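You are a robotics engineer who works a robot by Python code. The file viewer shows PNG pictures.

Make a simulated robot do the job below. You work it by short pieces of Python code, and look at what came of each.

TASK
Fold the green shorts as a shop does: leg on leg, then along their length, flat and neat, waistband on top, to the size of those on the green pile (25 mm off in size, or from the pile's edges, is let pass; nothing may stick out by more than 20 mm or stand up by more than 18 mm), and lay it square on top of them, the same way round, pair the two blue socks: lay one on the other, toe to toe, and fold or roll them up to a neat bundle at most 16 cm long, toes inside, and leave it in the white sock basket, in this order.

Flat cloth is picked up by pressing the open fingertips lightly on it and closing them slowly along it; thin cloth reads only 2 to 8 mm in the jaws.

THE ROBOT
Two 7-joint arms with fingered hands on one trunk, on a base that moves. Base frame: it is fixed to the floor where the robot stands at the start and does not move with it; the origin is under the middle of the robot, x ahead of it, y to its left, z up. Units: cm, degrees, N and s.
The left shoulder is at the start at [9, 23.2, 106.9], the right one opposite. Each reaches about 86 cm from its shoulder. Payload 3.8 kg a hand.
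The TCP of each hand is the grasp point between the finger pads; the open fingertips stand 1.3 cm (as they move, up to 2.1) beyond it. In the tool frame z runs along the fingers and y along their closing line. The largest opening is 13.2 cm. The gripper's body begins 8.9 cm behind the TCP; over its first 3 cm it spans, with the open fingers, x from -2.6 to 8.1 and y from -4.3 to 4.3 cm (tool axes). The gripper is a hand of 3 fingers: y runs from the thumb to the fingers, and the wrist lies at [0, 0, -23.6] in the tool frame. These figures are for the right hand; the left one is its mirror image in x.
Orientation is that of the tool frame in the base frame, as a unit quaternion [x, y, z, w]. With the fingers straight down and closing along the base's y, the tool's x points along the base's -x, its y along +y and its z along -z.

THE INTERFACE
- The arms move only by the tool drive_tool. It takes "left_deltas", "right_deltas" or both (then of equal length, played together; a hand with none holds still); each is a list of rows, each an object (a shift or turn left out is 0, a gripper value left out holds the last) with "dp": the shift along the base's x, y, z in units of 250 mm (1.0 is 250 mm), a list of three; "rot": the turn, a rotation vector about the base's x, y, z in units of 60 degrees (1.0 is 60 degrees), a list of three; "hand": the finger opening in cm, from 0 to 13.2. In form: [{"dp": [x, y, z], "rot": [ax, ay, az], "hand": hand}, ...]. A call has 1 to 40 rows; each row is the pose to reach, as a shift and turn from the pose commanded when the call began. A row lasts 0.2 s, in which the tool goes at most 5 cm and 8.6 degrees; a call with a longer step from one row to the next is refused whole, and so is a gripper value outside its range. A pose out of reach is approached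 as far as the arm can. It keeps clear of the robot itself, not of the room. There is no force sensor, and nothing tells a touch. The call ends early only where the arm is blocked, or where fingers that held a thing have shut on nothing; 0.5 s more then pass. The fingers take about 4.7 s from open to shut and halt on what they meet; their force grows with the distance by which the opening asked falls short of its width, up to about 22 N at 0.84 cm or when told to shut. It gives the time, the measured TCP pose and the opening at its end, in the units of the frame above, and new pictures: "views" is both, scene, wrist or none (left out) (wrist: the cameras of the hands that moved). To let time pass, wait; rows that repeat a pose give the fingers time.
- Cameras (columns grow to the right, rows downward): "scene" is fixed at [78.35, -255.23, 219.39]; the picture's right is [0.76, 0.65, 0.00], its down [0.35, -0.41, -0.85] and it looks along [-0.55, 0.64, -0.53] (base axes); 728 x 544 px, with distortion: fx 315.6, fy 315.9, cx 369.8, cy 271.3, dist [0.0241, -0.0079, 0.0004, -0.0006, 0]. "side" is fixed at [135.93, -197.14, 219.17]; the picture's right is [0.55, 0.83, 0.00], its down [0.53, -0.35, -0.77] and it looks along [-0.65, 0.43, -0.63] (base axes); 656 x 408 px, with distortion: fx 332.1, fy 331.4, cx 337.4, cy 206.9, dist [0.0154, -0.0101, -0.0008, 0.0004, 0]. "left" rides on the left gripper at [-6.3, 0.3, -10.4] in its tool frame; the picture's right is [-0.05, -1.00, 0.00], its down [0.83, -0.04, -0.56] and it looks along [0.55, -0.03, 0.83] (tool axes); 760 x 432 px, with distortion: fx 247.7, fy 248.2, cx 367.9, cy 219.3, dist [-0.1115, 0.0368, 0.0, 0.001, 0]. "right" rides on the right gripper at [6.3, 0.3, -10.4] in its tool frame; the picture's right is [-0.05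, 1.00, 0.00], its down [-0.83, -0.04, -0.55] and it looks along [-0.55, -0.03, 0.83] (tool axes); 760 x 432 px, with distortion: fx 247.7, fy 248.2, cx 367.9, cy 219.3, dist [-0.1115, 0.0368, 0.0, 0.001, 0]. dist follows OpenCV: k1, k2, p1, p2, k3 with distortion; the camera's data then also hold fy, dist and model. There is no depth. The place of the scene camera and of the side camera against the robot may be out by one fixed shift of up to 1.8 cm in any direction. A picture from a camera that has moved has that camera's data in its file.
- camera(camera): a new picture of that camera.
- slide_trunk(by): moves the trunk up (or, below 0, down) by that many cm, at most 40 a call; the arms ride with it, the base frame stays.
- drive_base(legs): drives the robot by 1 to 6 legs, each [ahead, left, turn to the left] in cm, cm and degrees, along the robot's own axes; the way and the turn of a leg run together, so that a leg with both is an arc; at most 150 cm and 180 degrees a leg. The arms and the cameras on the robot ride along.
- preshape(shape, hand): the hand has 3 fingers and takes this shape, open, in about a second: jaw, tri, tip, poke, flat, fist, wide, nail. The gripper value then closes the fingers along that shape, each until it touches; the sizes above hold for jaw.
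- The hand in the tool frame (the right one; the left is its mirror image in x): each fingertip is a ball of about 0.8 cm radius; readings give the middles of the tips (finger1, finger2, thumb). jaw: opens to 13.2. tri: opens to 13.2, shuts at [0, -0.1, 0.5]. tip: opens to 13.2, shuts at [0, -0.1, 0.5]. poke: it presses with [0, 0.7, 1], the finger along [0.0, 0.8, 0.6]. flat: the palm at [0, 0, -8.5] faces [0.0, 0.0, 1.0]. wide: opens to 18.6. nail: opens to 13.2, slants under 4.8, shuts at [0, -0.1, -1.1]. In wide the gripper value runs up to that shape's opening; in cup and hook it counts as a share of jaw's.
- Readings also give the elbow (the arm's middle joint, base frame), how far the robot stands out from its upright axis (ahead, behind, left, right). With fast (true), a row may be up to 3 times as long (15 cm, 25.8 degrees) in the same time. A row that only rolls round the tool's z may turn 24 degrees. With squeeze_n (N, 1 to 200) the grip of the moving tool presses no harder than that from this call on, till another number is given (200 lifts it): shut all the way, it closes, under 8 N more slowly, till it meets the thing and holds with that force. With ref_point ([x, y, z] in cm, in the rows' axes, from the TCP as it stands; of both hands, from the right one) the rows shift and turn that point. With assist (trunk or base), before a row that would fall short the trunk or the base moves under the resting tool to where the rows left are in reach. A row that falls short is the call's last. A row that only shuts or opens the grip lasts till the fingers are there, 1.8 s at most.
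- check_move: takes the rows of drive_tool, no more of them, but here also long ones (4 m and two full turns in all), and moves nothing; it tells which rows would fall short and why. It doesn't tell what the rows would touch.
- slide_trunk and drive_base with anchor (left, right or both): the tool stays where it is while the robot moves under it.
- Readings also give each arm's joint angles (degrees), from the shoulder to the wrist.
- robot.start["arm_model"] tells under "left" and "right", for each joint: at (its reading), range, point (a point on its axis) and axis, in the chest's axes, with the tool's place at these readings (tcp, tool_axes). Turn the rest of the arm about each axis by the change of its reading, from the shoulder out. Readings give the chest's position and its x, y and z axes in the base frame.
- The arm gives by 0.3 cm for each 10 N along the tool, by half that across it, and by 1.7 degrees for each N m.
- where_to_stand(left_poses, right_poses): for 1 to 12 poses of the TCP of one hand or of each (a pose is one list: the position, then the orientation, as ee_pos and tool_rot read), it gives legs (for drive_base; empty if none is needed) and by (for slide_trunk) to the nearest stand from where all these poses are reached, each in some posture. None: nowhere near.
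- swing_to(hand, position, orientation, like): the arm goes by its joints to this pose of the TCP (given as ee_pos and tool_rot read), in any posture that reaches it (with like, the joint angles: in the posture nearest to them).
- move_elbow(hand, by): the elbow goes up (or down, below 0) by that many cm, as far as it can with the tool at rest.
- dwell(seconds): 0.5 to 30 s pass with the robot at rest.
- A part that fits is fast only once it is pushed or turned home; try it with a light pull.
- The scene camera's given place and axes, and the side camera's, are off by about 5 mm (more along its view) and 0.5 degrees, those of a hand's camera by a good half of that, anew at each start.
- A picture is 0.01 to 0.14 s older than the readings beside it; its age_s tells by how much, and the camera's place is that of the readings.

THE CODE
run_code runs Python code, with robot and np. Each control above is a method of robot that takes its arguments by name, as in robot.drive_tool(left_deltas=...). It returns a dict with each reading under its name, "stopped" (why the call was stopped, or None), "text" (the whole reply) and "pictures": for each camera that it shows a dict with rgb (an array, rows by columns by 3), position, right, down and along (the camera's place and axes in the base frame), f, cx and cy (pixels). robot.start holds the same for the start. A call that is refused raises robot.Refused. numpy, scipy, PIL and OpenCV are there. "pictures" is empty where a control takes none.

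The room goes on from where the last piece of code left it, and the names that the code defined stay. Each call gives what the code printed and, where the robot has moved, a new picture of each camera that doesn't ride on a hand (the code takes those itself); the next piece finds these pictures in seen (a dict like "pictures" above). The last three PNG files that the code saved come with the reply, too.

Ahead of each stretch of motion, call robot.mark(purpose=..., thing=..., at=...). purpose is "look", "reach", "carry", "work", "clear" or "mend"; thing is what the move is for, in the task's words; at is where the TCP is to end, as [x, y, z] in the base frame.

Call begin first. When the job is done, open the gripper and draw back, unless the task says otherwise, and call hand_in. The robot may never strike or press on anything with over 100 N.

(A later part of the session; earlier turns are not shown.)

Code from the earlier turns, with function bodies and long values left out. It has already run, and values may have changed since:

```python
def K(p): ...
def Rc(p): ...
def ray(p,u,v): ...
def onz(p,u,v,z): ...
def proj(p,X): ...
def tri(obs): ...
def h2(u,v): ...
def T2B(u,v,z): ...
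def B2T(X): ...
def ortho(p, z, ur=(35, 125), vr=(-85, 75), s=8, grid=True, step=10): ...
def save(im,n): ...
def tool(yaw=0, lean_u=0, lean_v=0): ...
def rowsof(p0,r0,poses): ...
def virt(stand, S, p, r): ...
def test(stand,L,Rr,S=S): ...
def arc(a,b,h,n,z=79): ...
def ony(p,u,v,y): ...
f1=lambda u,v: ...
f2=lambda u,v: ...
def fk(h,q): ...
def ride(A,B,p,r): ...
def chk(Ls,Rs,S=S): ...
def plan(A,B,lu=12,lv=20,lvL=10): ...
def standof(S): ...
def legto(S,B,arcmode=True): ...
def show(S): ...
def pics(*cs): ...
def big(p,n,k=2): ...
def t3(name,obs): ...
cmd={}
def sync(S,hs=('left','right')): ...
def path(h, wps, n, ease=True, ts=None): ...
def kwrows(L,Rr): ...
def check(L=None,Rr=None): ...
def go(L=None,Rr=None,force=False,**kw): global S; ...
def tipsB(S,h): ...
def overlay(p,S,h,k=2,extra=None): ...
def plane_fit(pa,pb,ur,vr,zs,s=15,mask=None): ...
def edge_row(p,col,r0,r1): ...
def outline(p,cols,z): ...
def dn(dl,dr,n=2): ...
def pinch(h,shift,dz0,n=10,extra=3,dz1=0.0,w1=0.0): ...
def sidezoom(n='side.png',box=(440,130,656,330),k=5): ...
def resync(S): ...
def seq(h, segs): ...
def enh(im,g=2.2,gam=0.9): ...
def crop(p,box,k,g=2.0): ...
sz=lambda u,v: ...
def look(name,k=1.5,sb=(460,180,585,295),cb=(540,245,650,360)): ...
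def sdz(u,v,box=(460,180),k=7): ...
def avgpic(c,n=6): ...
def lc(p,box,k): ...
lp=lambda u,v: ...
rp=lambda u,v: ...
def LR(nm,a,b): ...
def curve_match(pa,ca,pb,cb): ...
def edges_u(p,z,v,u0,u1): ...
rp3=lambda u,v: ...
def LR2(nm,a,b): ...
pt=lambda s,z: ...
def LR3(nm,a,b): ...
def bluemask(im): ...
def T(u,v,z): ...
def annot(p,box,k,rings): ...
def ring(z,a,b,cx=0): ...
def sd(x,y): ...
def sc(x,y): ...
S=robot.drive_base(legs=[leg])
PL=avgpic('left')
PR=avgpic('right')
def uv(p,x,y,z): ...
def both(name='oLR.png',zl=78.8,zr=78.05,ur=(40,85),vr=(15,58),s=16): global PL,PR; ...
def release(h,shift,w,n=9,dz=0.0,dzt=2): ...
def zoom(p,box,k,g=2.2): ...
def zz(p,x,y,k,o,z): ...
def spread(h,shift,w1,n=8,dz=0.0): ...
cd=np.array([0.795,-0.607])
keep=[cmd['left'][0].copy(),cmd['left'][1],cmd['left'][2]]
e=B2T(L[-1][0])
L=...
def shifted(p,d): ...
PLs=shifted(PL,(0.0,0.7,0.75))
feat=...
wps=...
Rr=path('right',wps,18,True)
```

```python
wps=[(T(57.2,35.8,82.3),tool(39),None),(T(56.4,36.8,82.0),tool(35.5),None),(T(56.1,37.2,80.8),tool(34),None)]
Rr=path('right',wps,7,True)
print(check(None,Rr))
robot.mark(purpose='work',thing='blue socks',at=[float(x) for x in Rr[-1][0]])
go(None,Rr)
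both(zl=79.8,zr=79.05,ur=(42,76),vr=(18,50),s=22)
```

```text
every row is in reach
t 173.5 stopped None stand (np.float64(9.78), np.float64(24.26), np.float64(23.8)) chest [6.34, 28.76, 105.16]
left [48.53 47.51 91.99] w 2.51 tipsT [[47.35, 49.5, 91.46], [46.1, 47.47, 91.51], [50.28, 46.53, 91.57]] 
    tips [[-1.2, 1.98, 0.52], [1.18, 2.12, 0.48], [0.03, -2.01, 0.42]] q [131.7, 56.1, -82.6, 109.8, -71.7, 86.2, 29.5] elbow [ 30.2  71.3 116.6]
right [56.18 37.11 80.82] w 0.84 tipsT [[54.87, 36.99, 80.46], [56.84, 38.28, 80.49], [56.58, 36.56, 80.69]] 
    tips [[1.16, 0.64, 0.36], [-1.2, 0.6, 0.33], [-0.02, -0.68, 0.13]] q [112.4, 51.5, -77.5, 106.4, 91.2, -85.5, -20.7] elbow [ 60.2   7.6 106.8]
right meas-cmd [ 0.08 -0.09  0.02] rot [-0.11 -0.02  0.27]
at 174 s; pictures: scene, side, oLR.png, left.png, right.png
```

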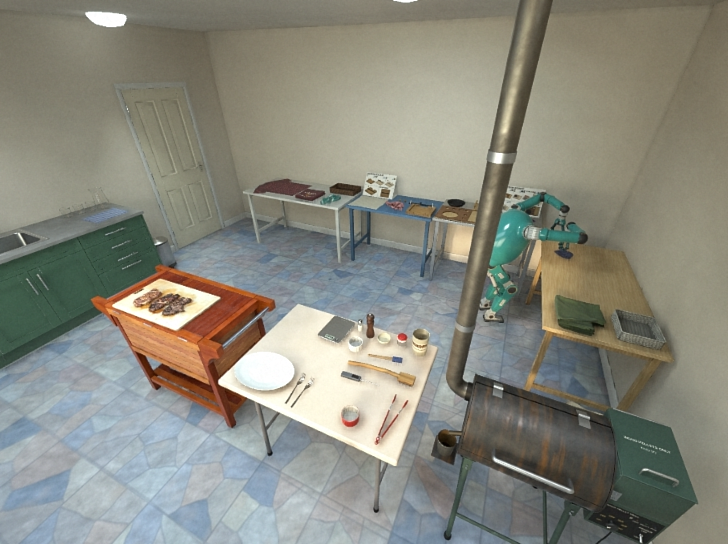

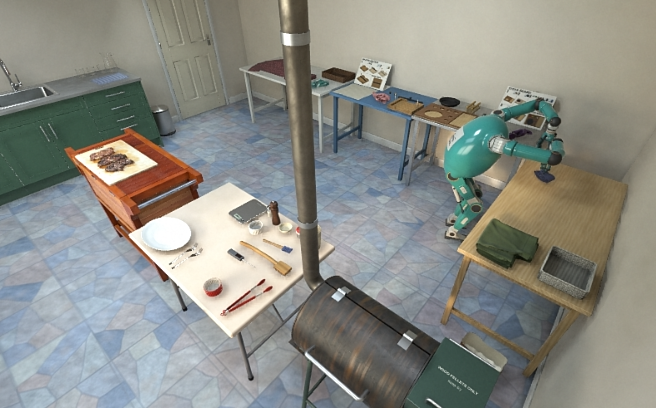

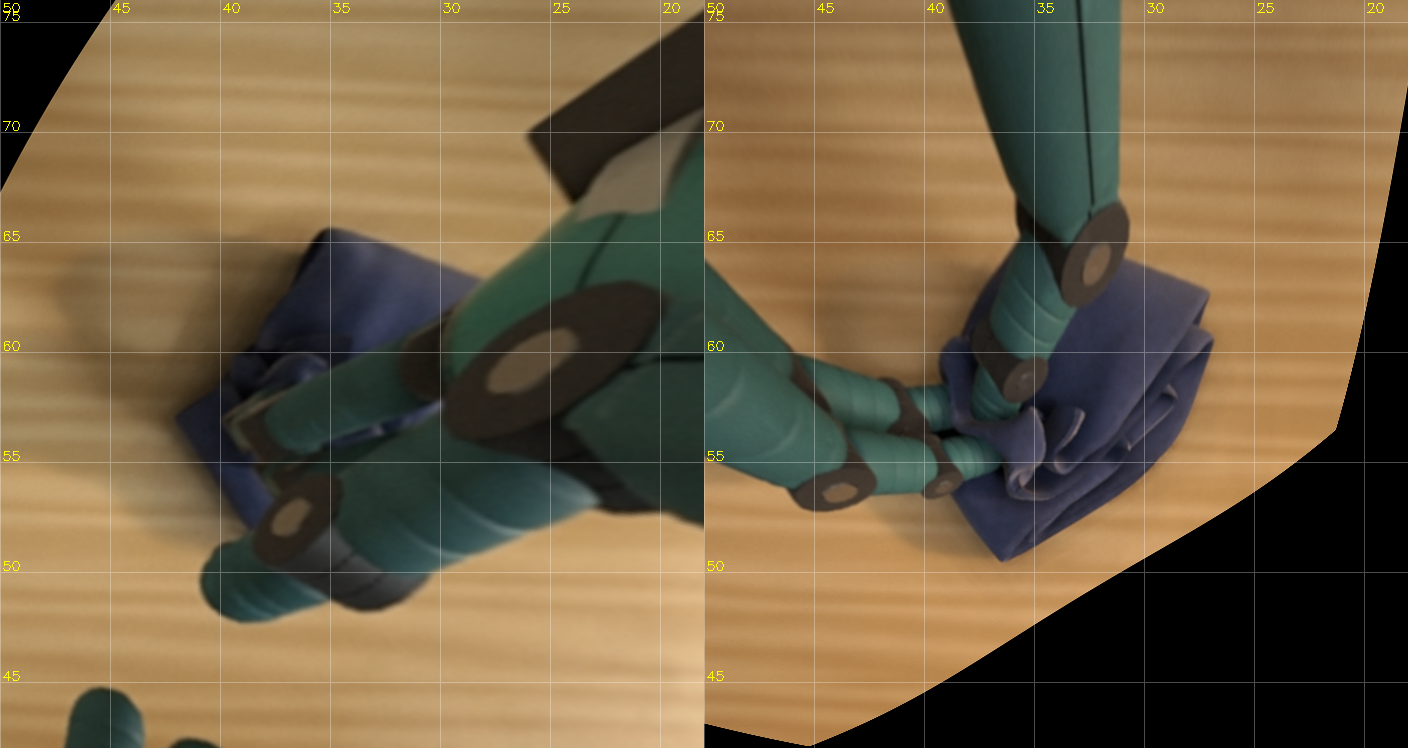

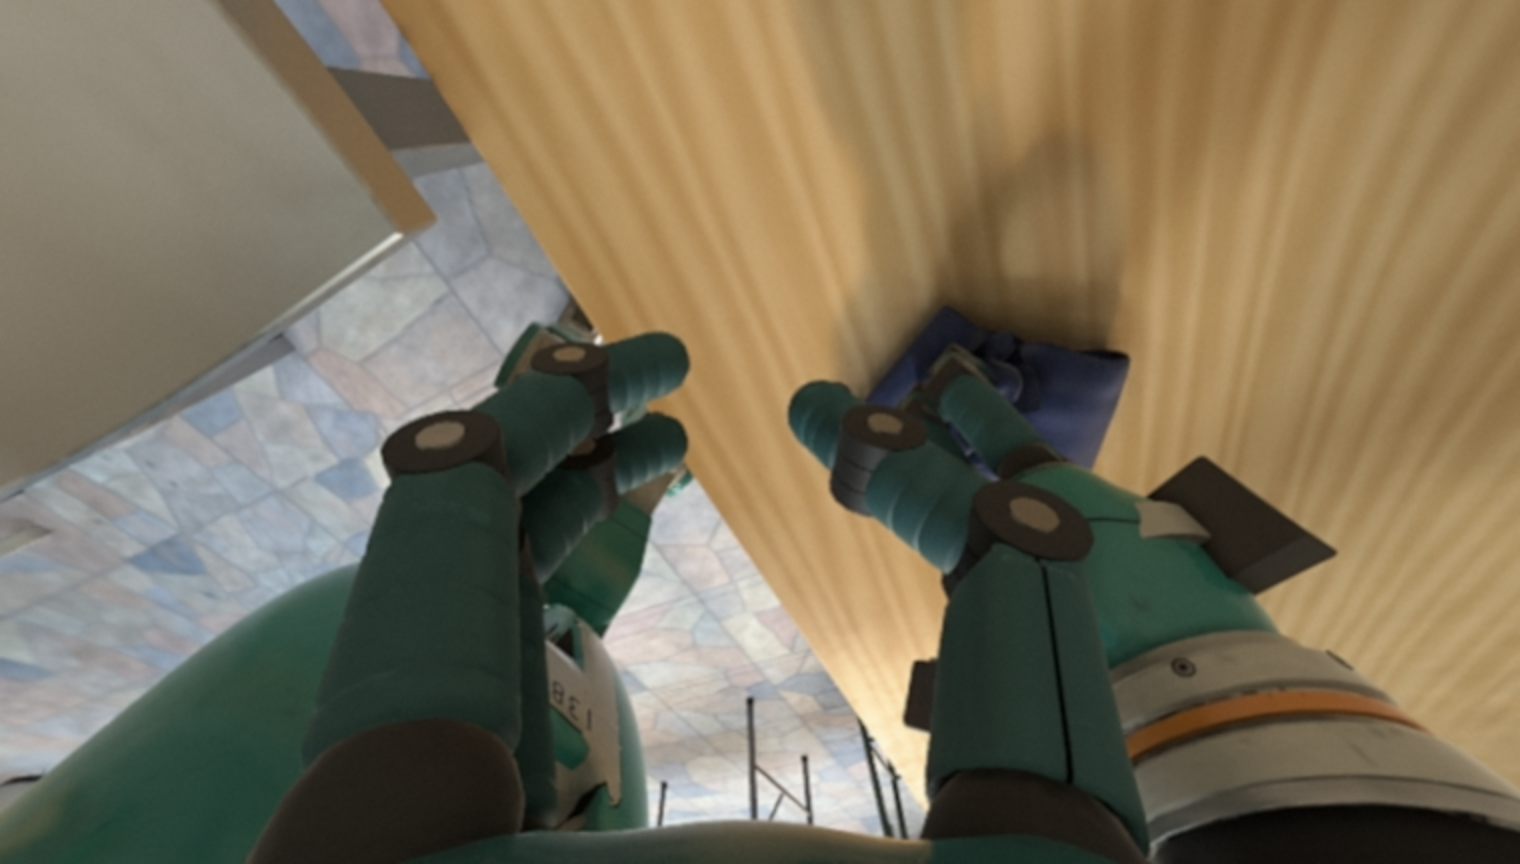

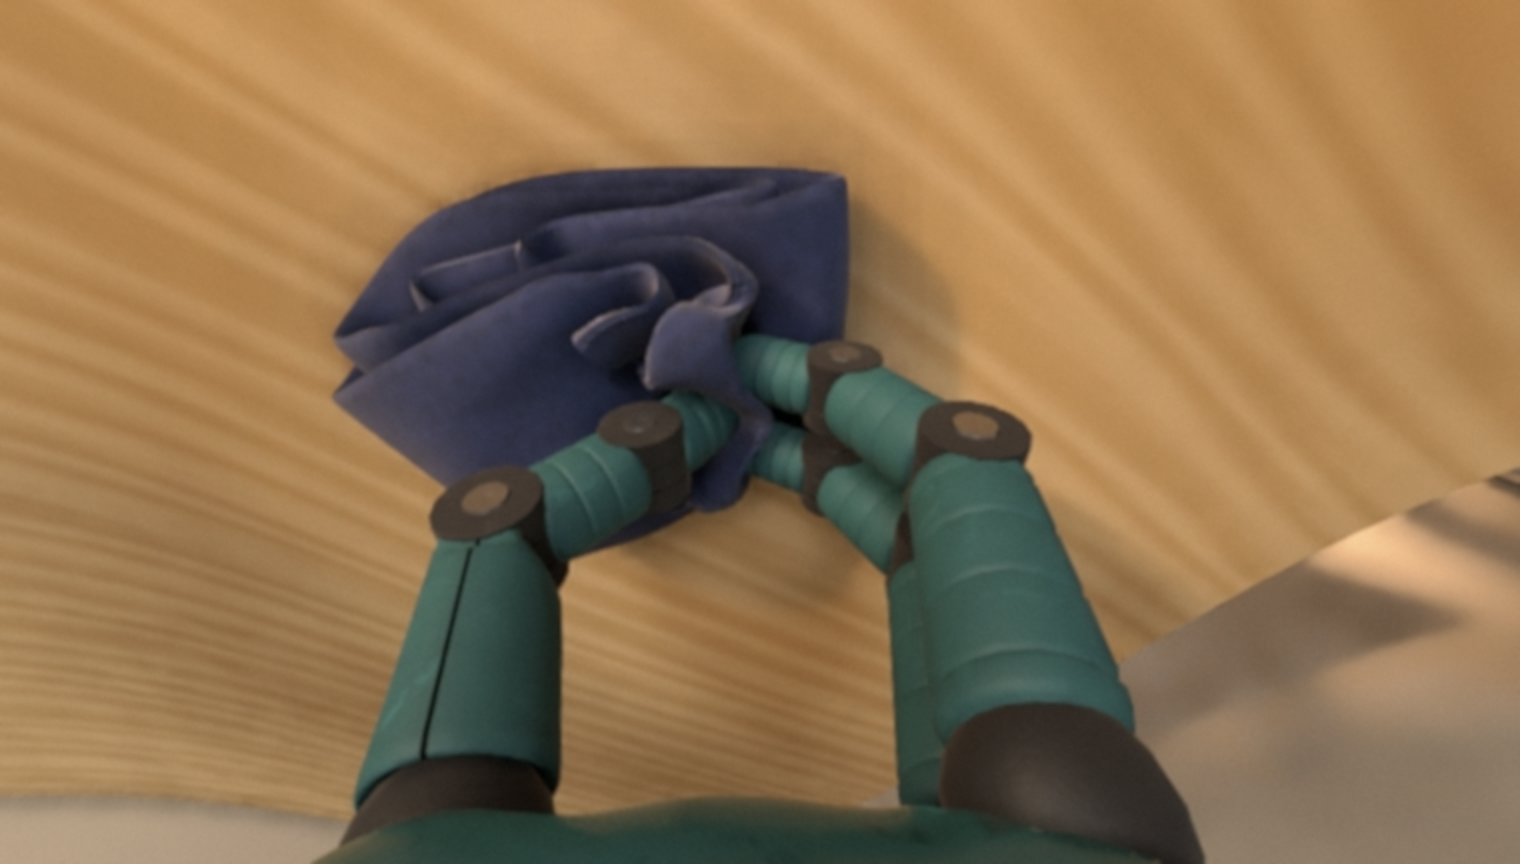

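```python
Rr=release('right',T(-0.45,-0.45,0),2.6,5,-0.4)
keep=[cmd['right'][0].copy(),cmd['right'][1],cmd['right'][2]]
cmd['right']=[Rr[-1][0],Rr[-1][1],2.6]
e=B2T(Rr[-1][0])
Rr+=path('right',[(T(e[0],e[1],83.2),tool(35),3.2),(T(58.3,34.3,85.0),tool(50),6.4)],10,True,[0.35,1.0])
cmd['right']=keep
print(check(None,Rr))
robot.mark(purpose='reach',thing='sock bundle',at=[float(x) for x in T(58.3,34.3,80)])
go(None,Rr)
both(zl=79.8,zr=79.05,ur=(42,76),vr=(18,50),s=22)
```

```text
every row is in reach
t 179.1 stopped None stand (np.float64(9.78), np.float64(24.26), np.float64(23.8)) chest [6.35, 28.77, 105.12]
left [48.53 47.52 92.  ] w 2.51 tipsT [[47.35, 49.51, 91.47], [46.1, 47.48, 91.52], [50.28, 46.54, 91.58]] 
    tips [[-1.2, 1.98, 0.52], [1.18, 2.12, 0.48], [0.03, -2.01, 0.42]] q [131.7, 56.2, -82.5, 109.8, -71.6, 86.2, 29.5] elbow [ 30.2  71.3 116.6]
right [58.28 34.23 84.98] w 6.38 tipsT [[54.43, 35.88, 84.44], [56.0, 37.75, 84.42], [61.4, 31.61, 84.59]] 
    tips [[1.2, 4.01, 0.54], [-1.24, 4.01, 0.55], [0.0, -4.07, 0.4]] q [114.7, 58.0, -74.8, 107.6, 95.8, -88.8, -41.1] elbow [ 60.1   4.4 109. ]
right meas-cmd [-0.02 -0.07 -0.02] rot [-0.25  0.04  0.03]
at 179 s; pictures: scene, side, oLR.png, left.png, right.png
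```

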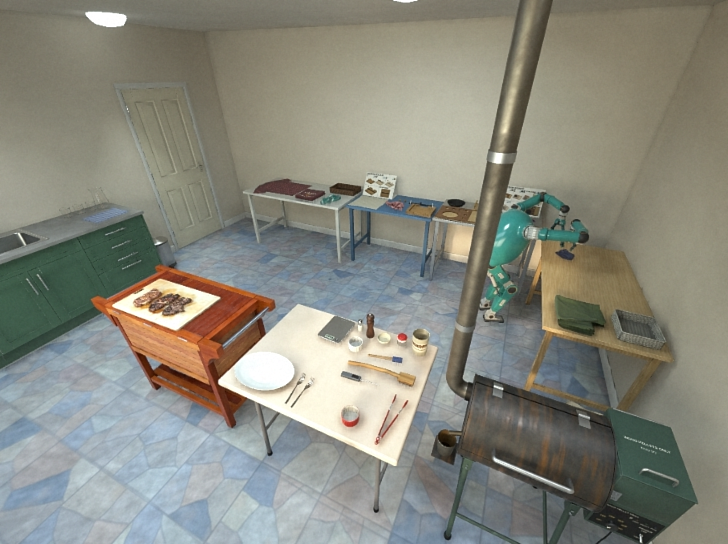

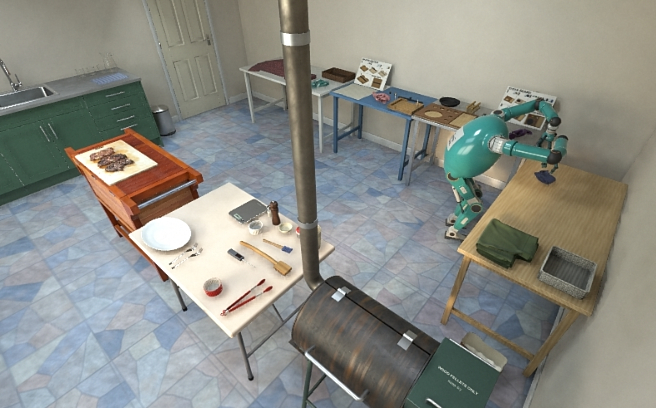

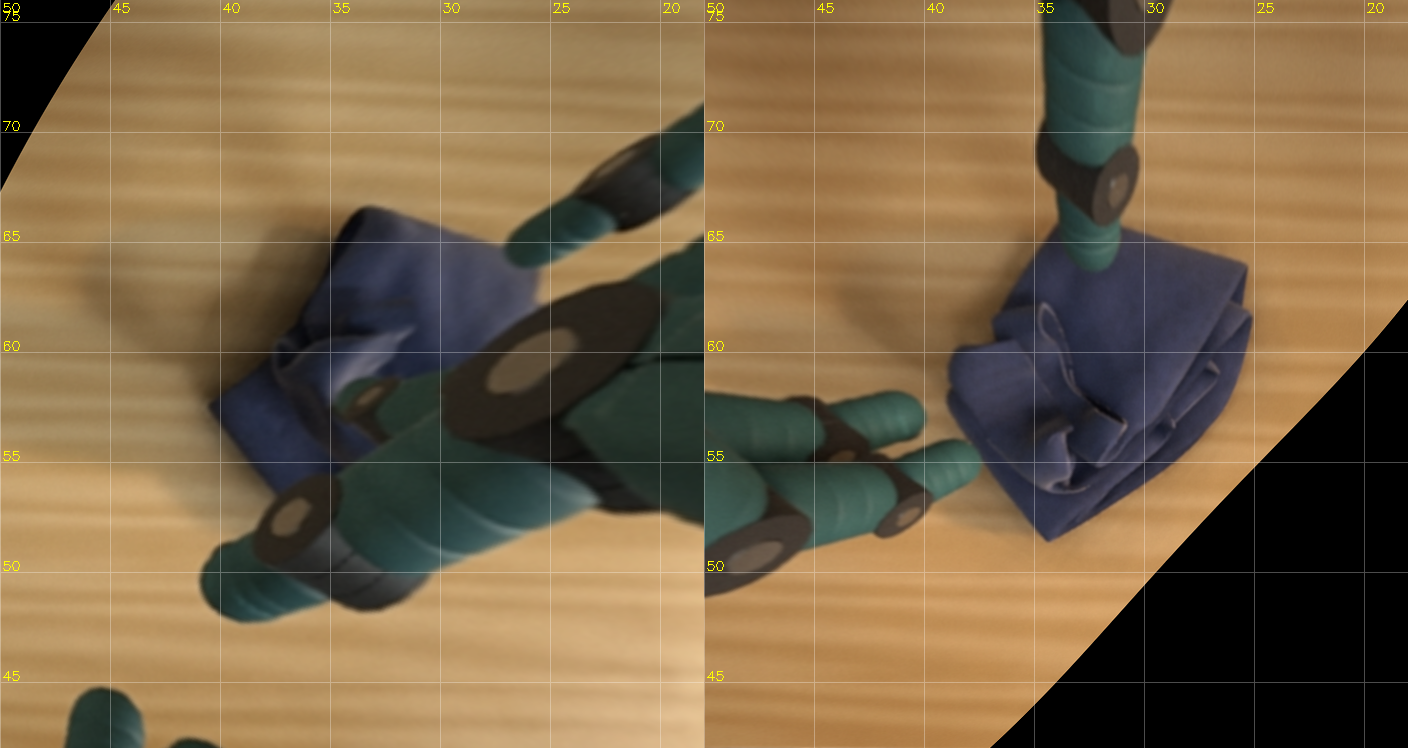

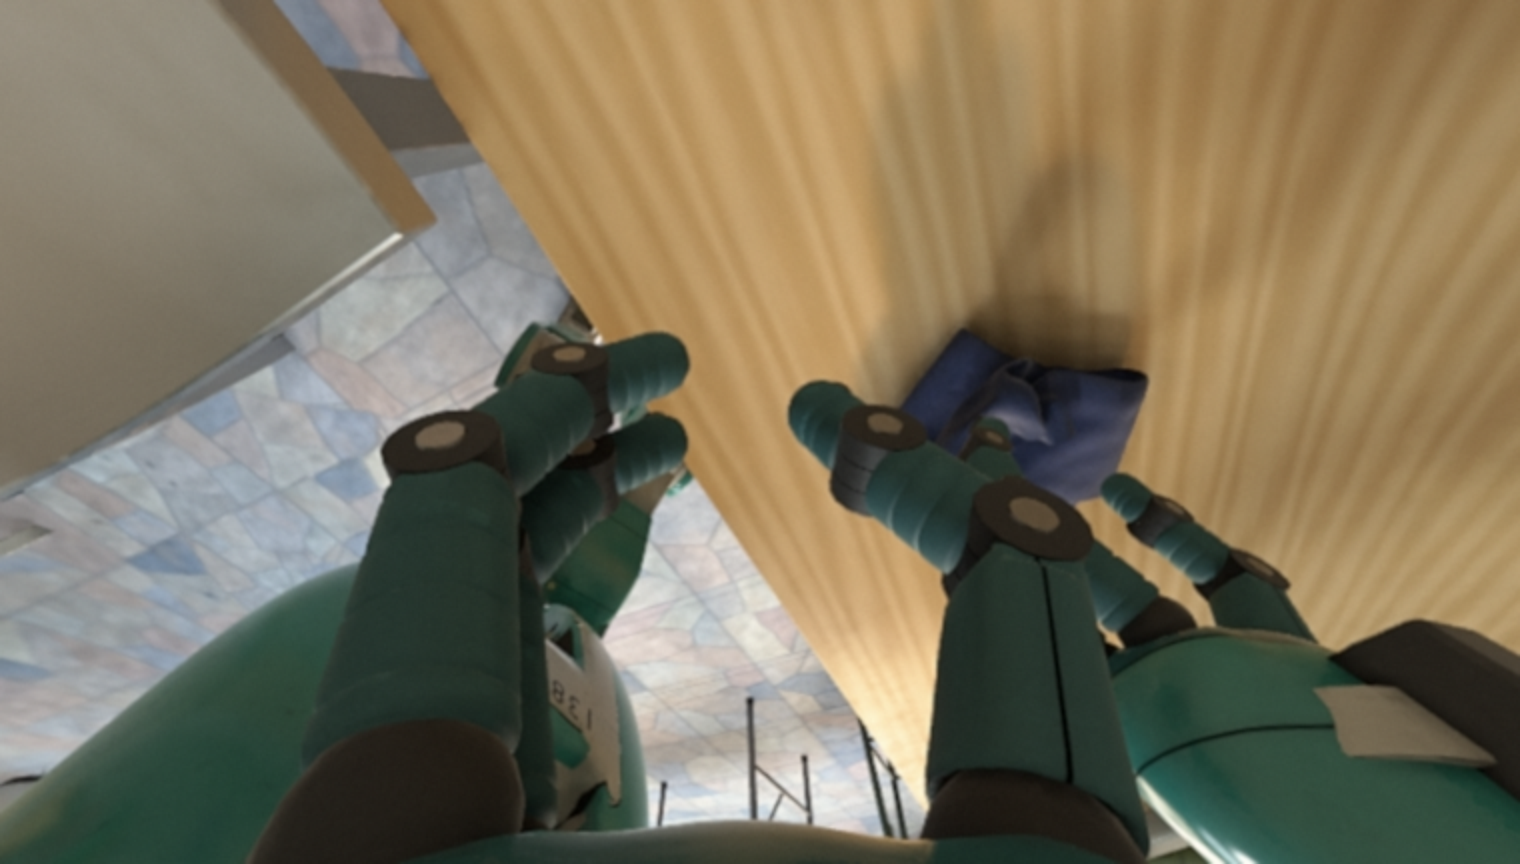

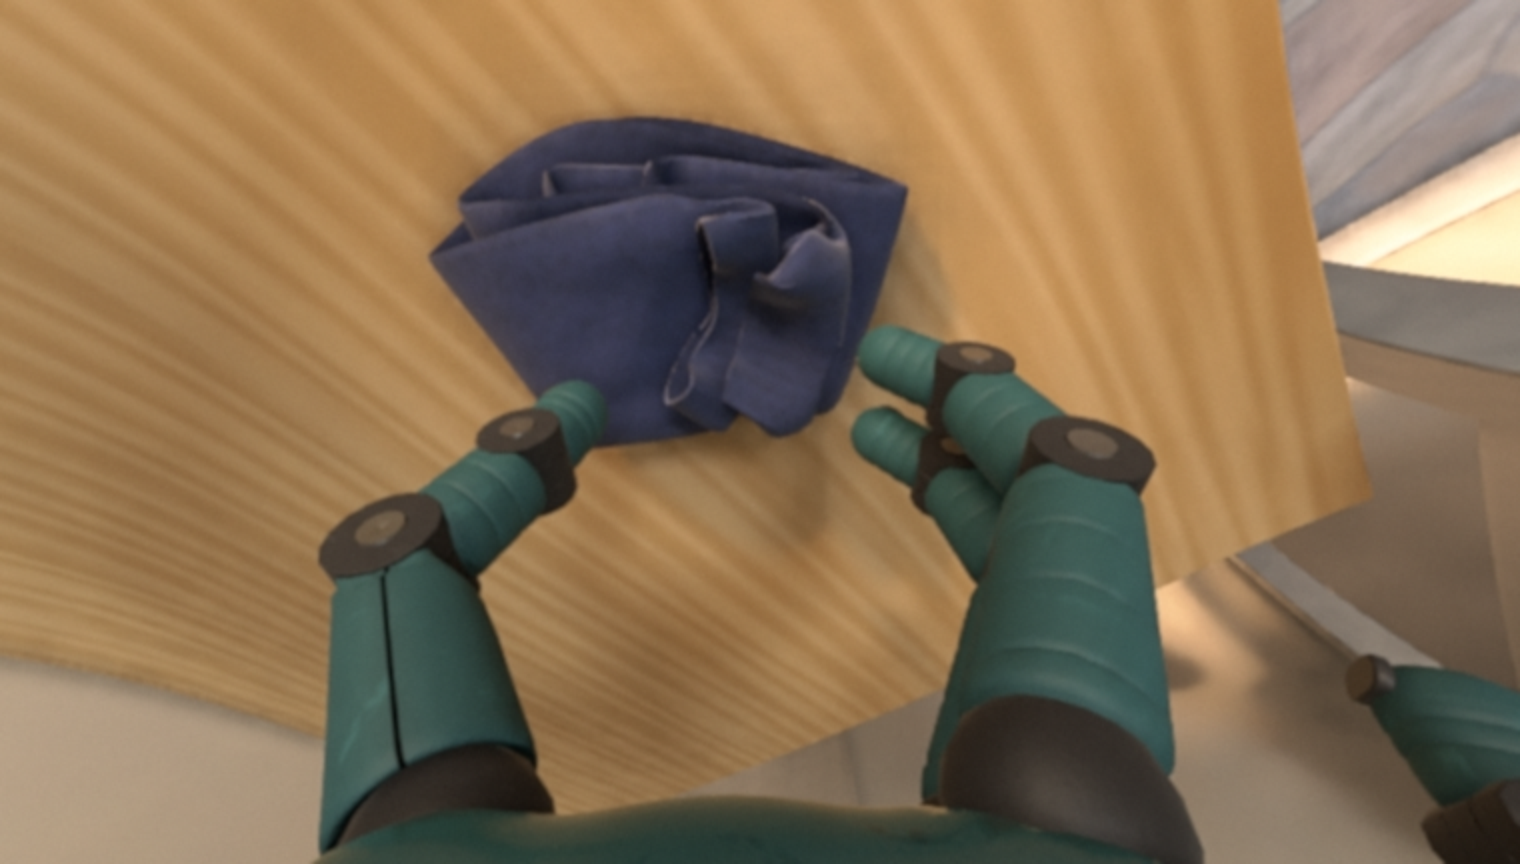

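```python
rp=tool(52,-0.79*3,0.61*3)
Rr=path('right',[(T(58.85,32.75,82.6),tool(52,-0.79*2.5,0.61*2.5),None),(T(58.9,32.65,79.6),rp,None)],9,True,[0.45,1.0])
Rr+=[(Rr[-1][0],rp,None)]
go(None,Rr)
both(zl=79.8,zr=79.05,ur=(42,76),vr=(18,50),s=22)
```

```text
t 181.5 stopped None stand (np.float64(9.78), np.float64(24.26), np.float64(23.8)) chest [6.3, 28.75, 105.13]
left [48.45 47.48 91.99] w 2.51 tipsT [[47.28, 49.47, 91.46], [46.03, 47.44, 91.51], [50.21, 46.5, 91.57]] 
    tips [[-1.2, 1.98, 0.52], [1.18, 2.12, 0.48], [0.03, -2.01, 0.42]] q [131.7, 56.2, -82.5, 109.8, -71.7, 86.2, 29.5] elbow [ 30.2  71.3 116.6]
right [58.91 32.67 79.99] w 6.42 tipsT [[54.96, 34.24, 79.69], [56.48, 36.13, 79.68], [62.1, 30.19, 79.35]] 
    tips [[1.18, 4.06, 0.53], [-1.24, 4.01, 0.55], [0.0, -4.07, 0.4]] q [107.5, 60.7, -75.2, 108.5, 92.3, -82.8, -46.8] elbow [ 60.    2.  106.1]
right meas-cmd [0.01 0.02 0.39] rot [0.37 0.14 0.12]
at 182 s; pictures: scene, side, oLR.png, left.png, right.png
```

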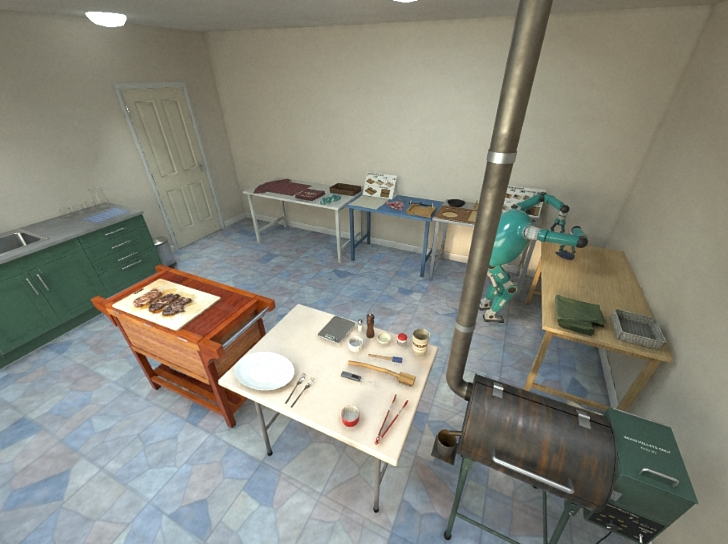

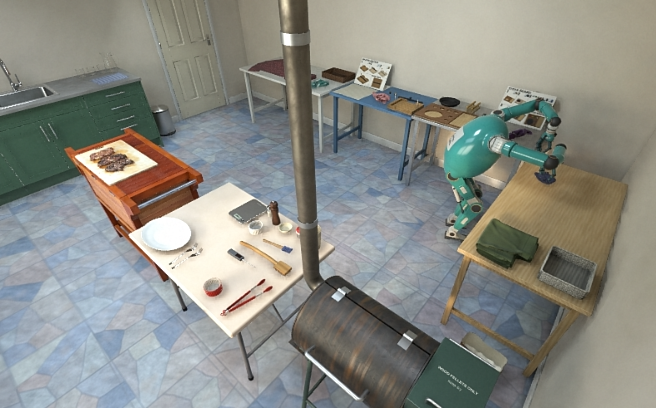

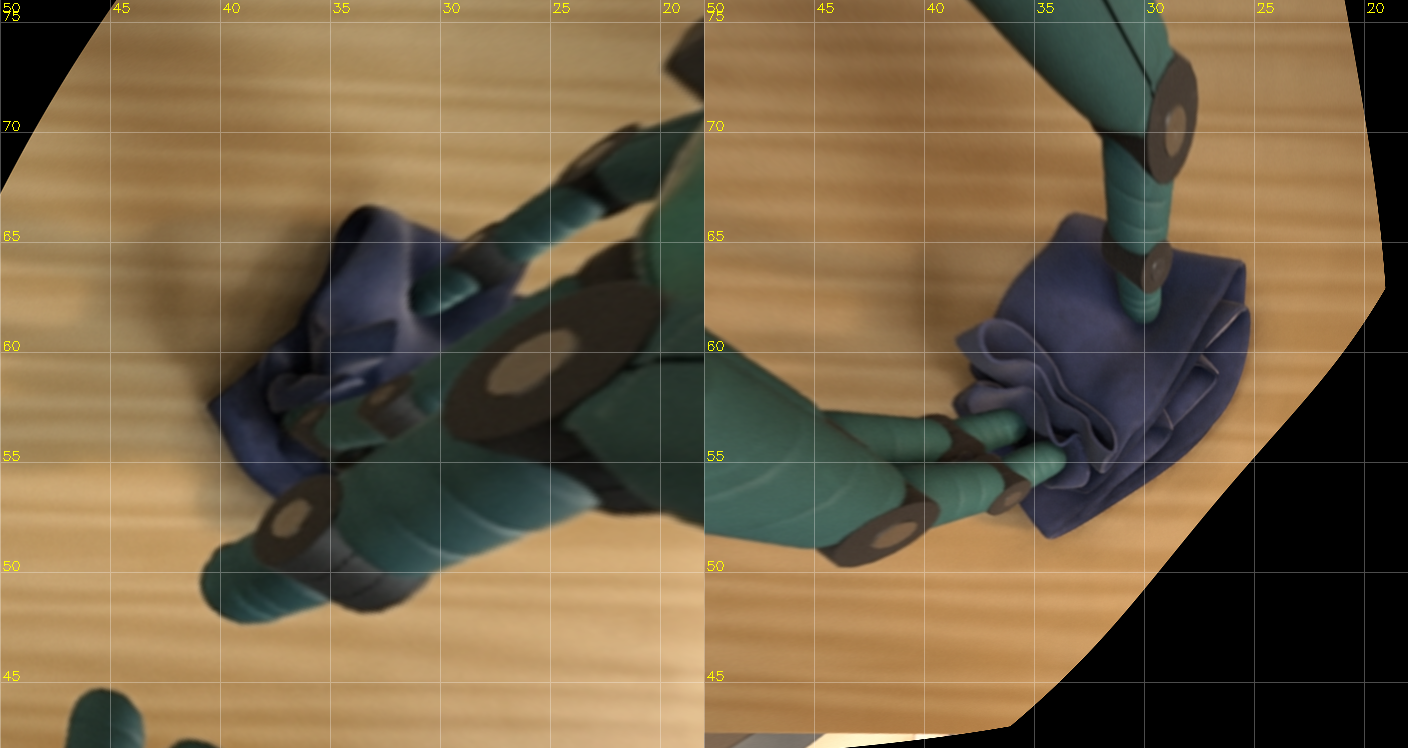

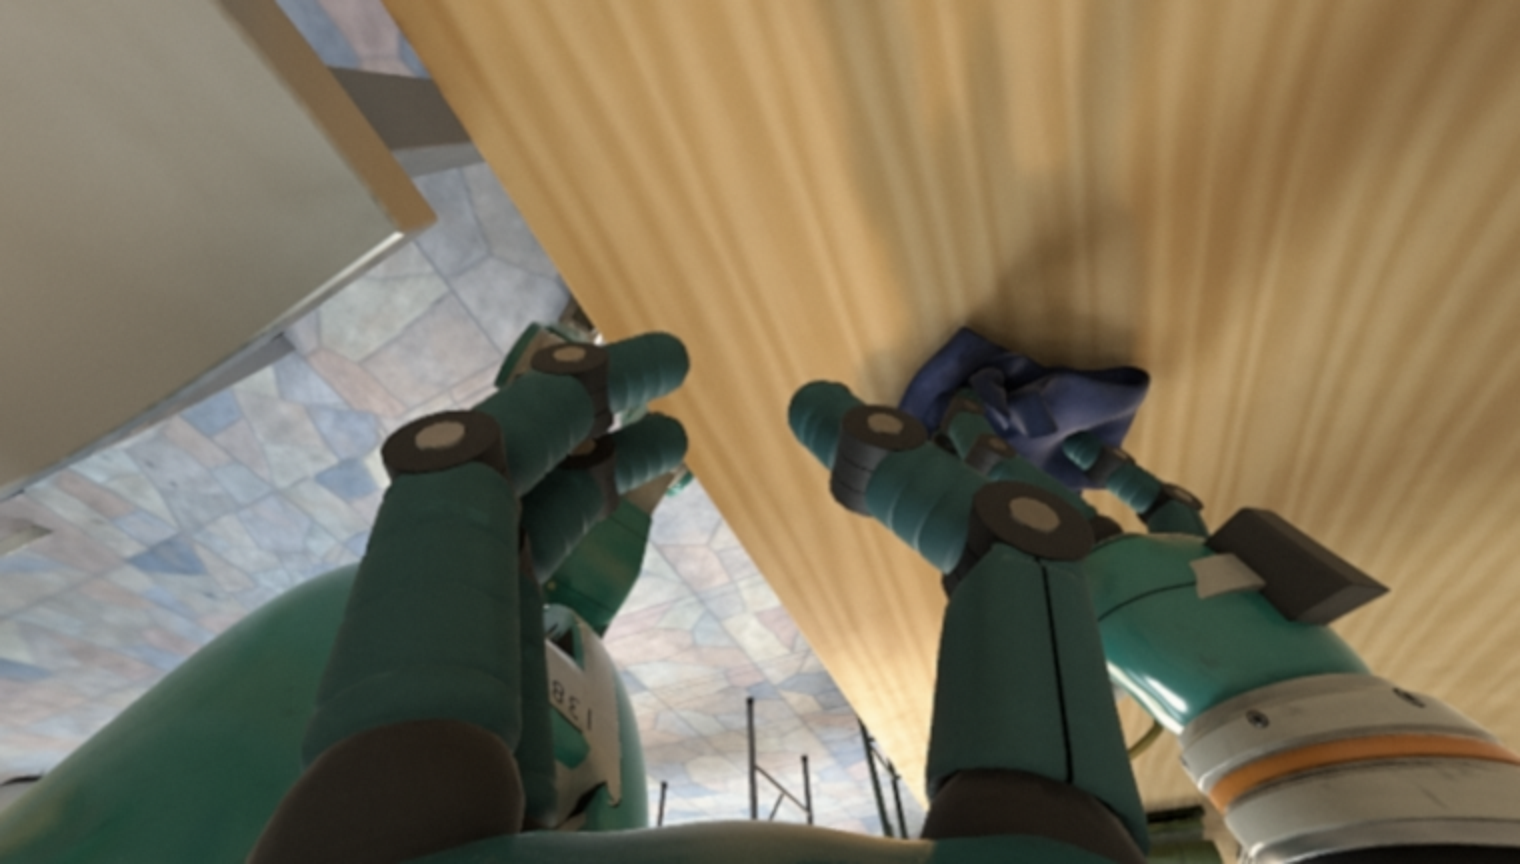

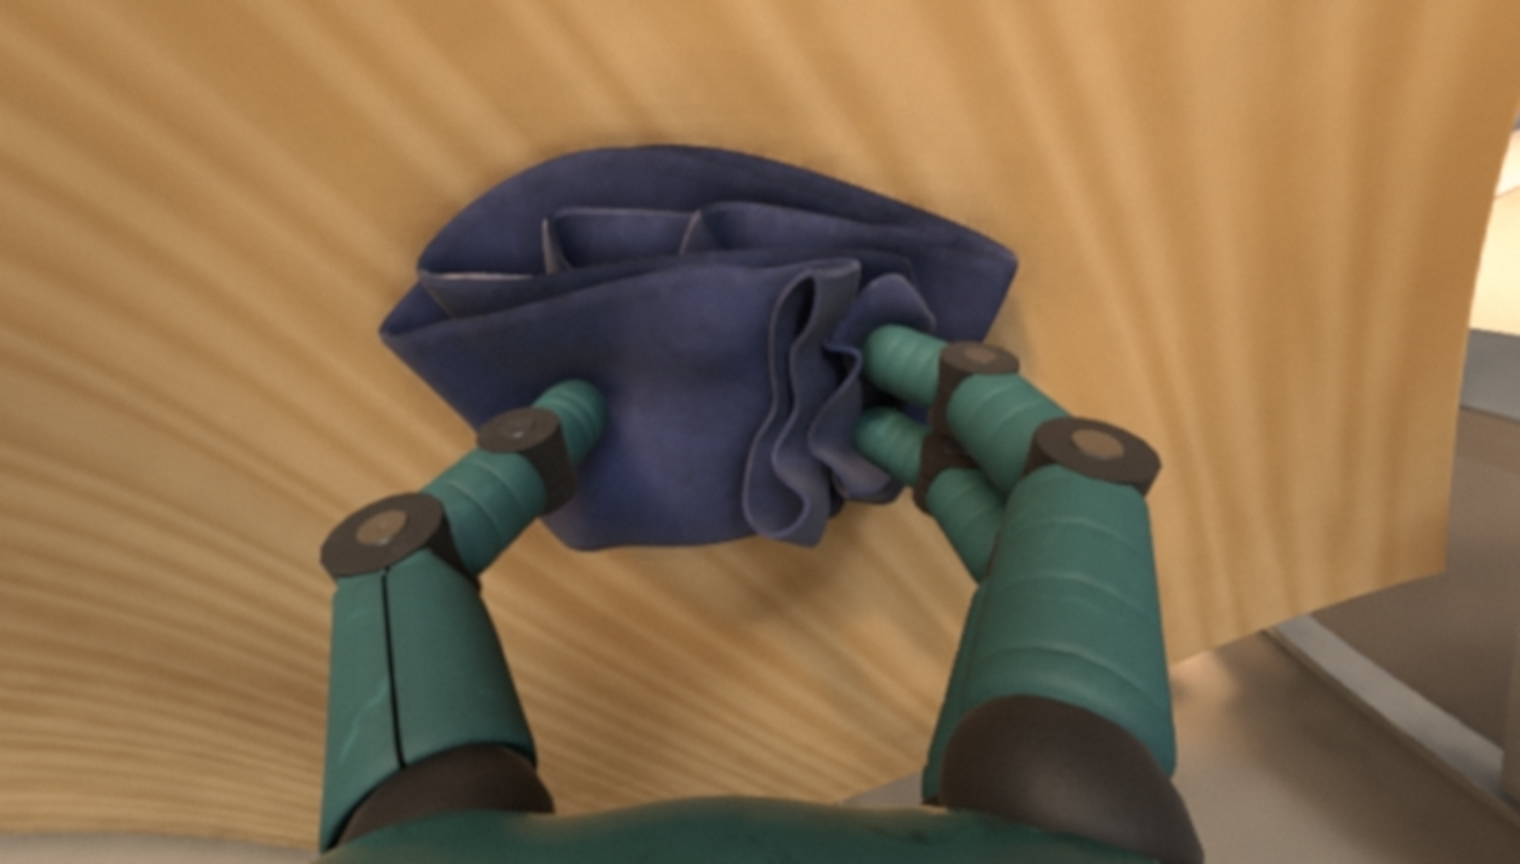

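```python
Rr=pinch('right',T(0,0,0),-0.04,n=15,extra=2,dz1=-0.12)
go(None,Rr)
both(zl=79.8,zr=79.05,ur=(42,76),vr=(18,50),s=22)
```

```text
t 193.4 stopped None stand (np.float64(9.78), np.float64(24.26), np.float64(23.8)) chest [6.3, 28.76, 105.12]
left [48.46 47.49 92.01] w 2.51 tipsT [[47.28, 49.48, 91.48], [46.03, 47.45, 91.53], [50.21, 46.51, 91.59]] 
    tips [[-1.2, 1.98, 0.52], [1.18, 2.12, 0.48], [0.03, -2.01, 0.42]] q [131.7, 56.2, -82.5, 109.7, -71.6, 86.2, 29.5] elbow [ 30.2  71.3 116.6]
right [58.89 32.75 79.91] w 2.13 tipsT [[56.61, 33.0, 79.66], [58.26, 34.78, 79.54], [59.98, 32.02, 79.49]] 
    tips [[1.2, 1.94, 0.36], [-1.22, 1.72, 0.48], [-0.09, -1.33, 0.34]] q [107.3, 60.7, -75.1, 108.4, 92.3, -82.5, -46.9] elbow [ 60.   2. 106.]
right meas-cmd [-0.01  0.1   0.47] rot [0.59 0.21 0.21]
at 194 s; pictures: scene, side, oLR.png, left.png, right.png
```

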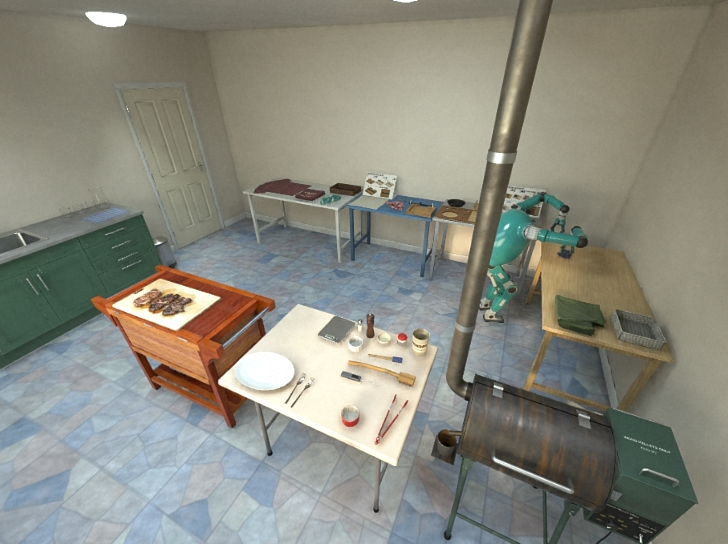

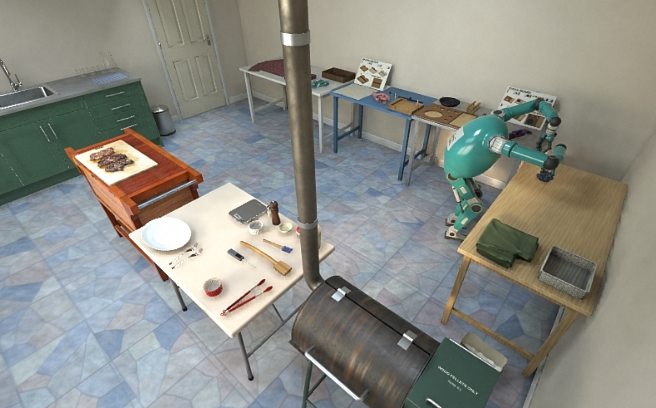

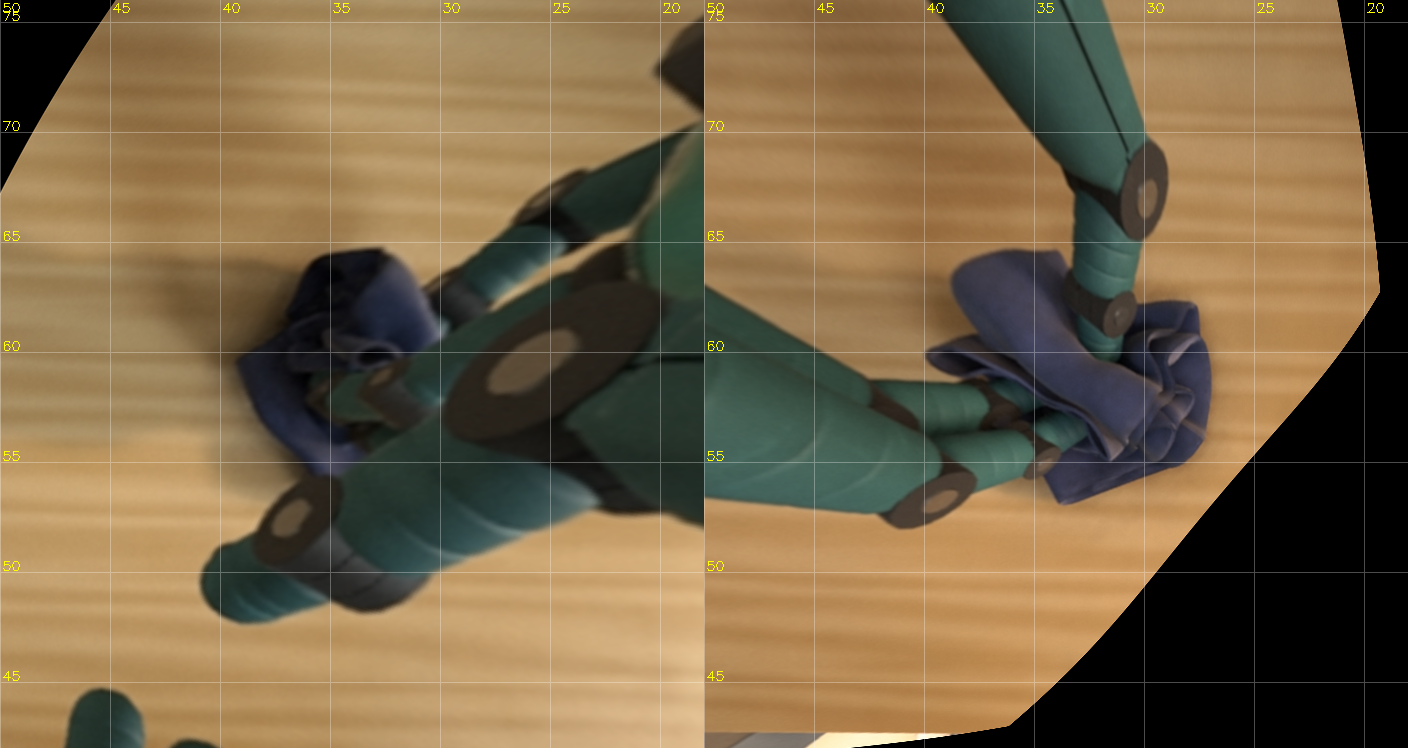

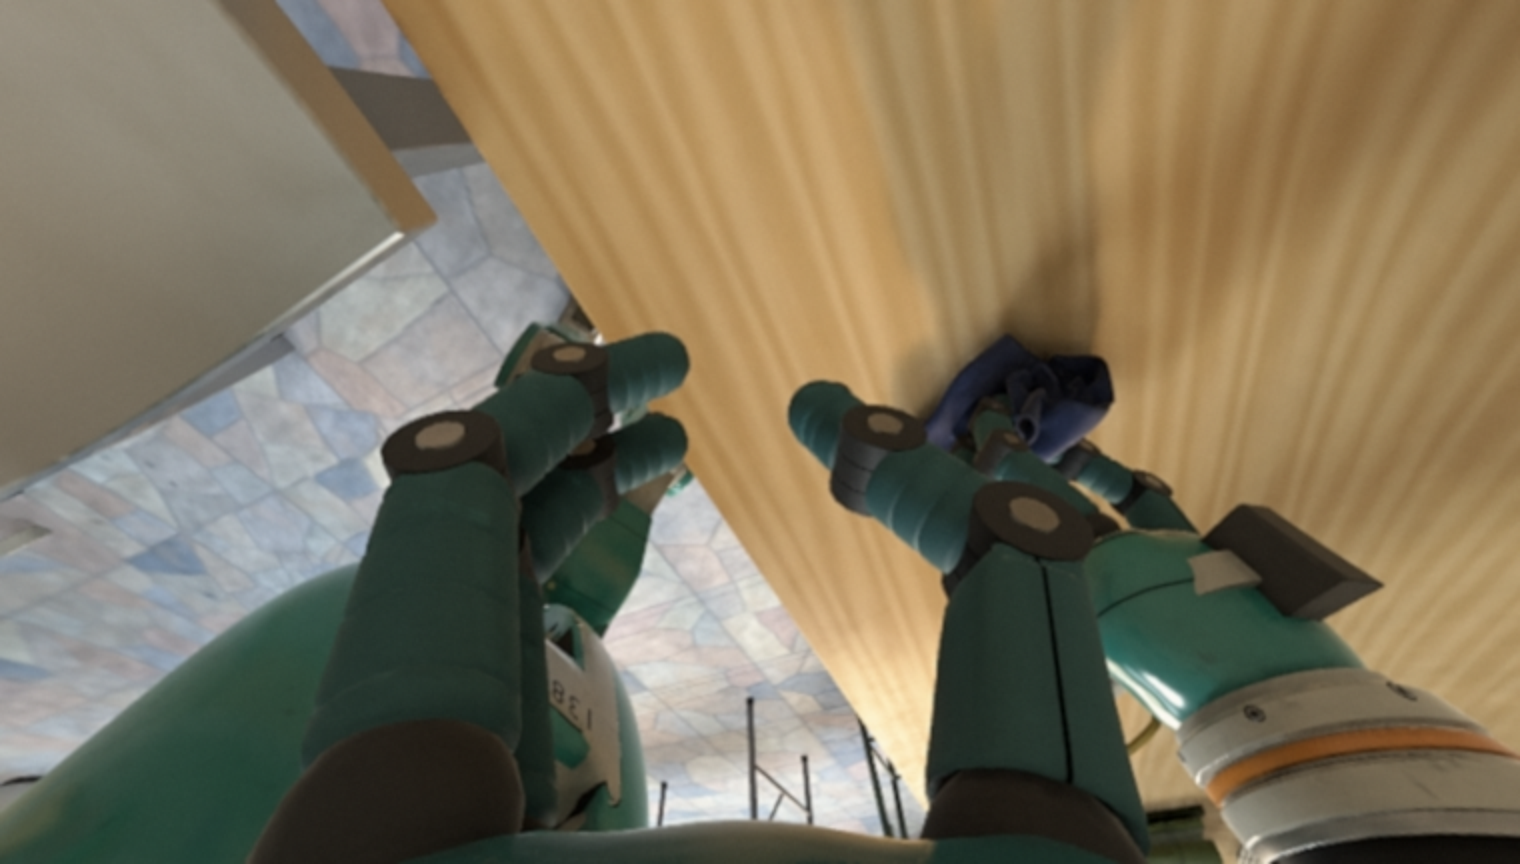

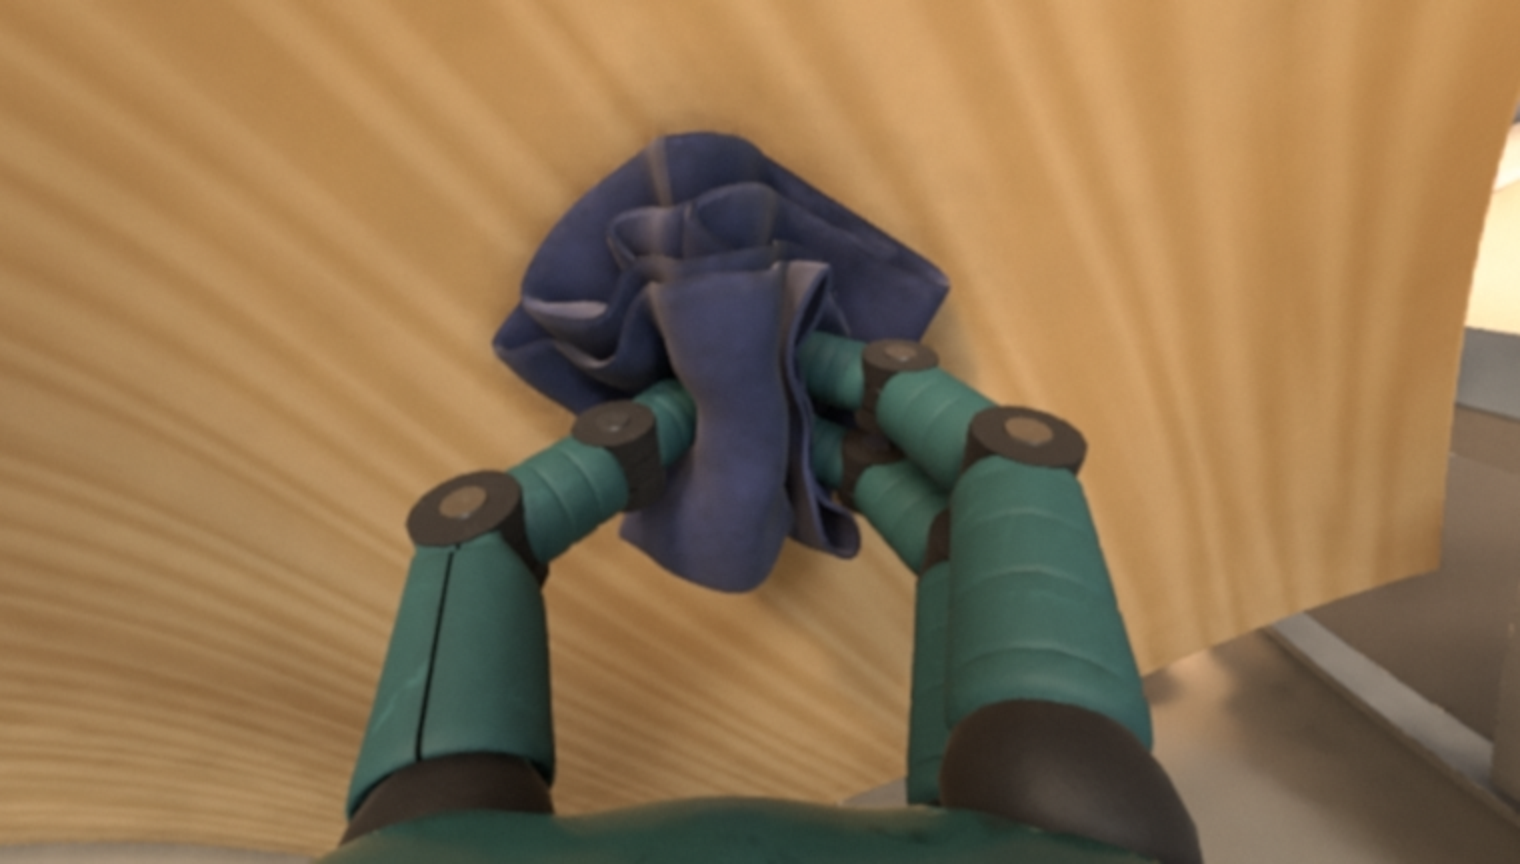

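```python
B2=(19.0,-50.0,20.0);A2=standof(S)
tr,_=ride(B2,A2,T(82,-57,97),tool(0));print(B2T(tr))
Rr=path('right',[(T(59.2,32.4,84.0),tool(51,-0.79*2,0.61*2),None),(T(64.5,28.3,93.5),tool(32),None),(tr,tool(4),None)],16,True)
print(check(None,Rr))
print(chk([], [virt(B2,S,T(90.5,-60,97),tool(0)),virt(B2,S,T(90.5,-60,80),tool(0))],S))
robot.mark(purpose='carry',thing='sock bundle',at=[float(x) for x in T(90.5,-60,80.5)])
go(None,Rr)
PL=avgpic('left');PR=avgpic('right');big(PL,'left.png',2);big(PR,'right.png',2)
pa=avgpic('side');save(annot(pa,(500,110,640,230),7,[]),'side.png')
```

```text
[73.10540981 21.45064545 97.        ]
every row is in reach
every row is in reach
t 197.9 stopped None stand (np.float64(9.78), np.float64(24.26), np.float64(23.8)) chest [6.37, 28.78, 105.05]
left [48.5  47.47 91.96] w 2.51 tipsT [[47.32, 49.46, 91.43], [46.08, 47.43, 91.48], [50.26, 46.49, 91.54]] 
    tips [[-1.2, 1.98, 0.52], [1.18, 2.12, 0.48], [0.03, -2.01, 0.42]] q [131.8, 56.2, -82.5, 109.8, -71.6, 86.3, 29.6] elbow [ 30.3  71.3 116.5]
right [73.09 21.4  96.93] w 1.98 tipsT [[71.73, 23.01, 96.53], [74.19, 23.2, 96.46], [73.16, 20.06, 96.76]] 
    tips [[1.25, 1.71, 0.4], [-1.22, 1.72, 0.48], [0.03, -1.34, 0.17]] q [122.0, 74.0, -72.5, 84.9, 102.7, -101.4, -30.2] elbow [ 57.7  -3.4 113.9]
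right meas-cmd [-0.01 -0.06 -0.07] rot [ 0.09 -0.24  0.09]
at 198 s; pictures: scene, side, left.png, right.png, side.png
```

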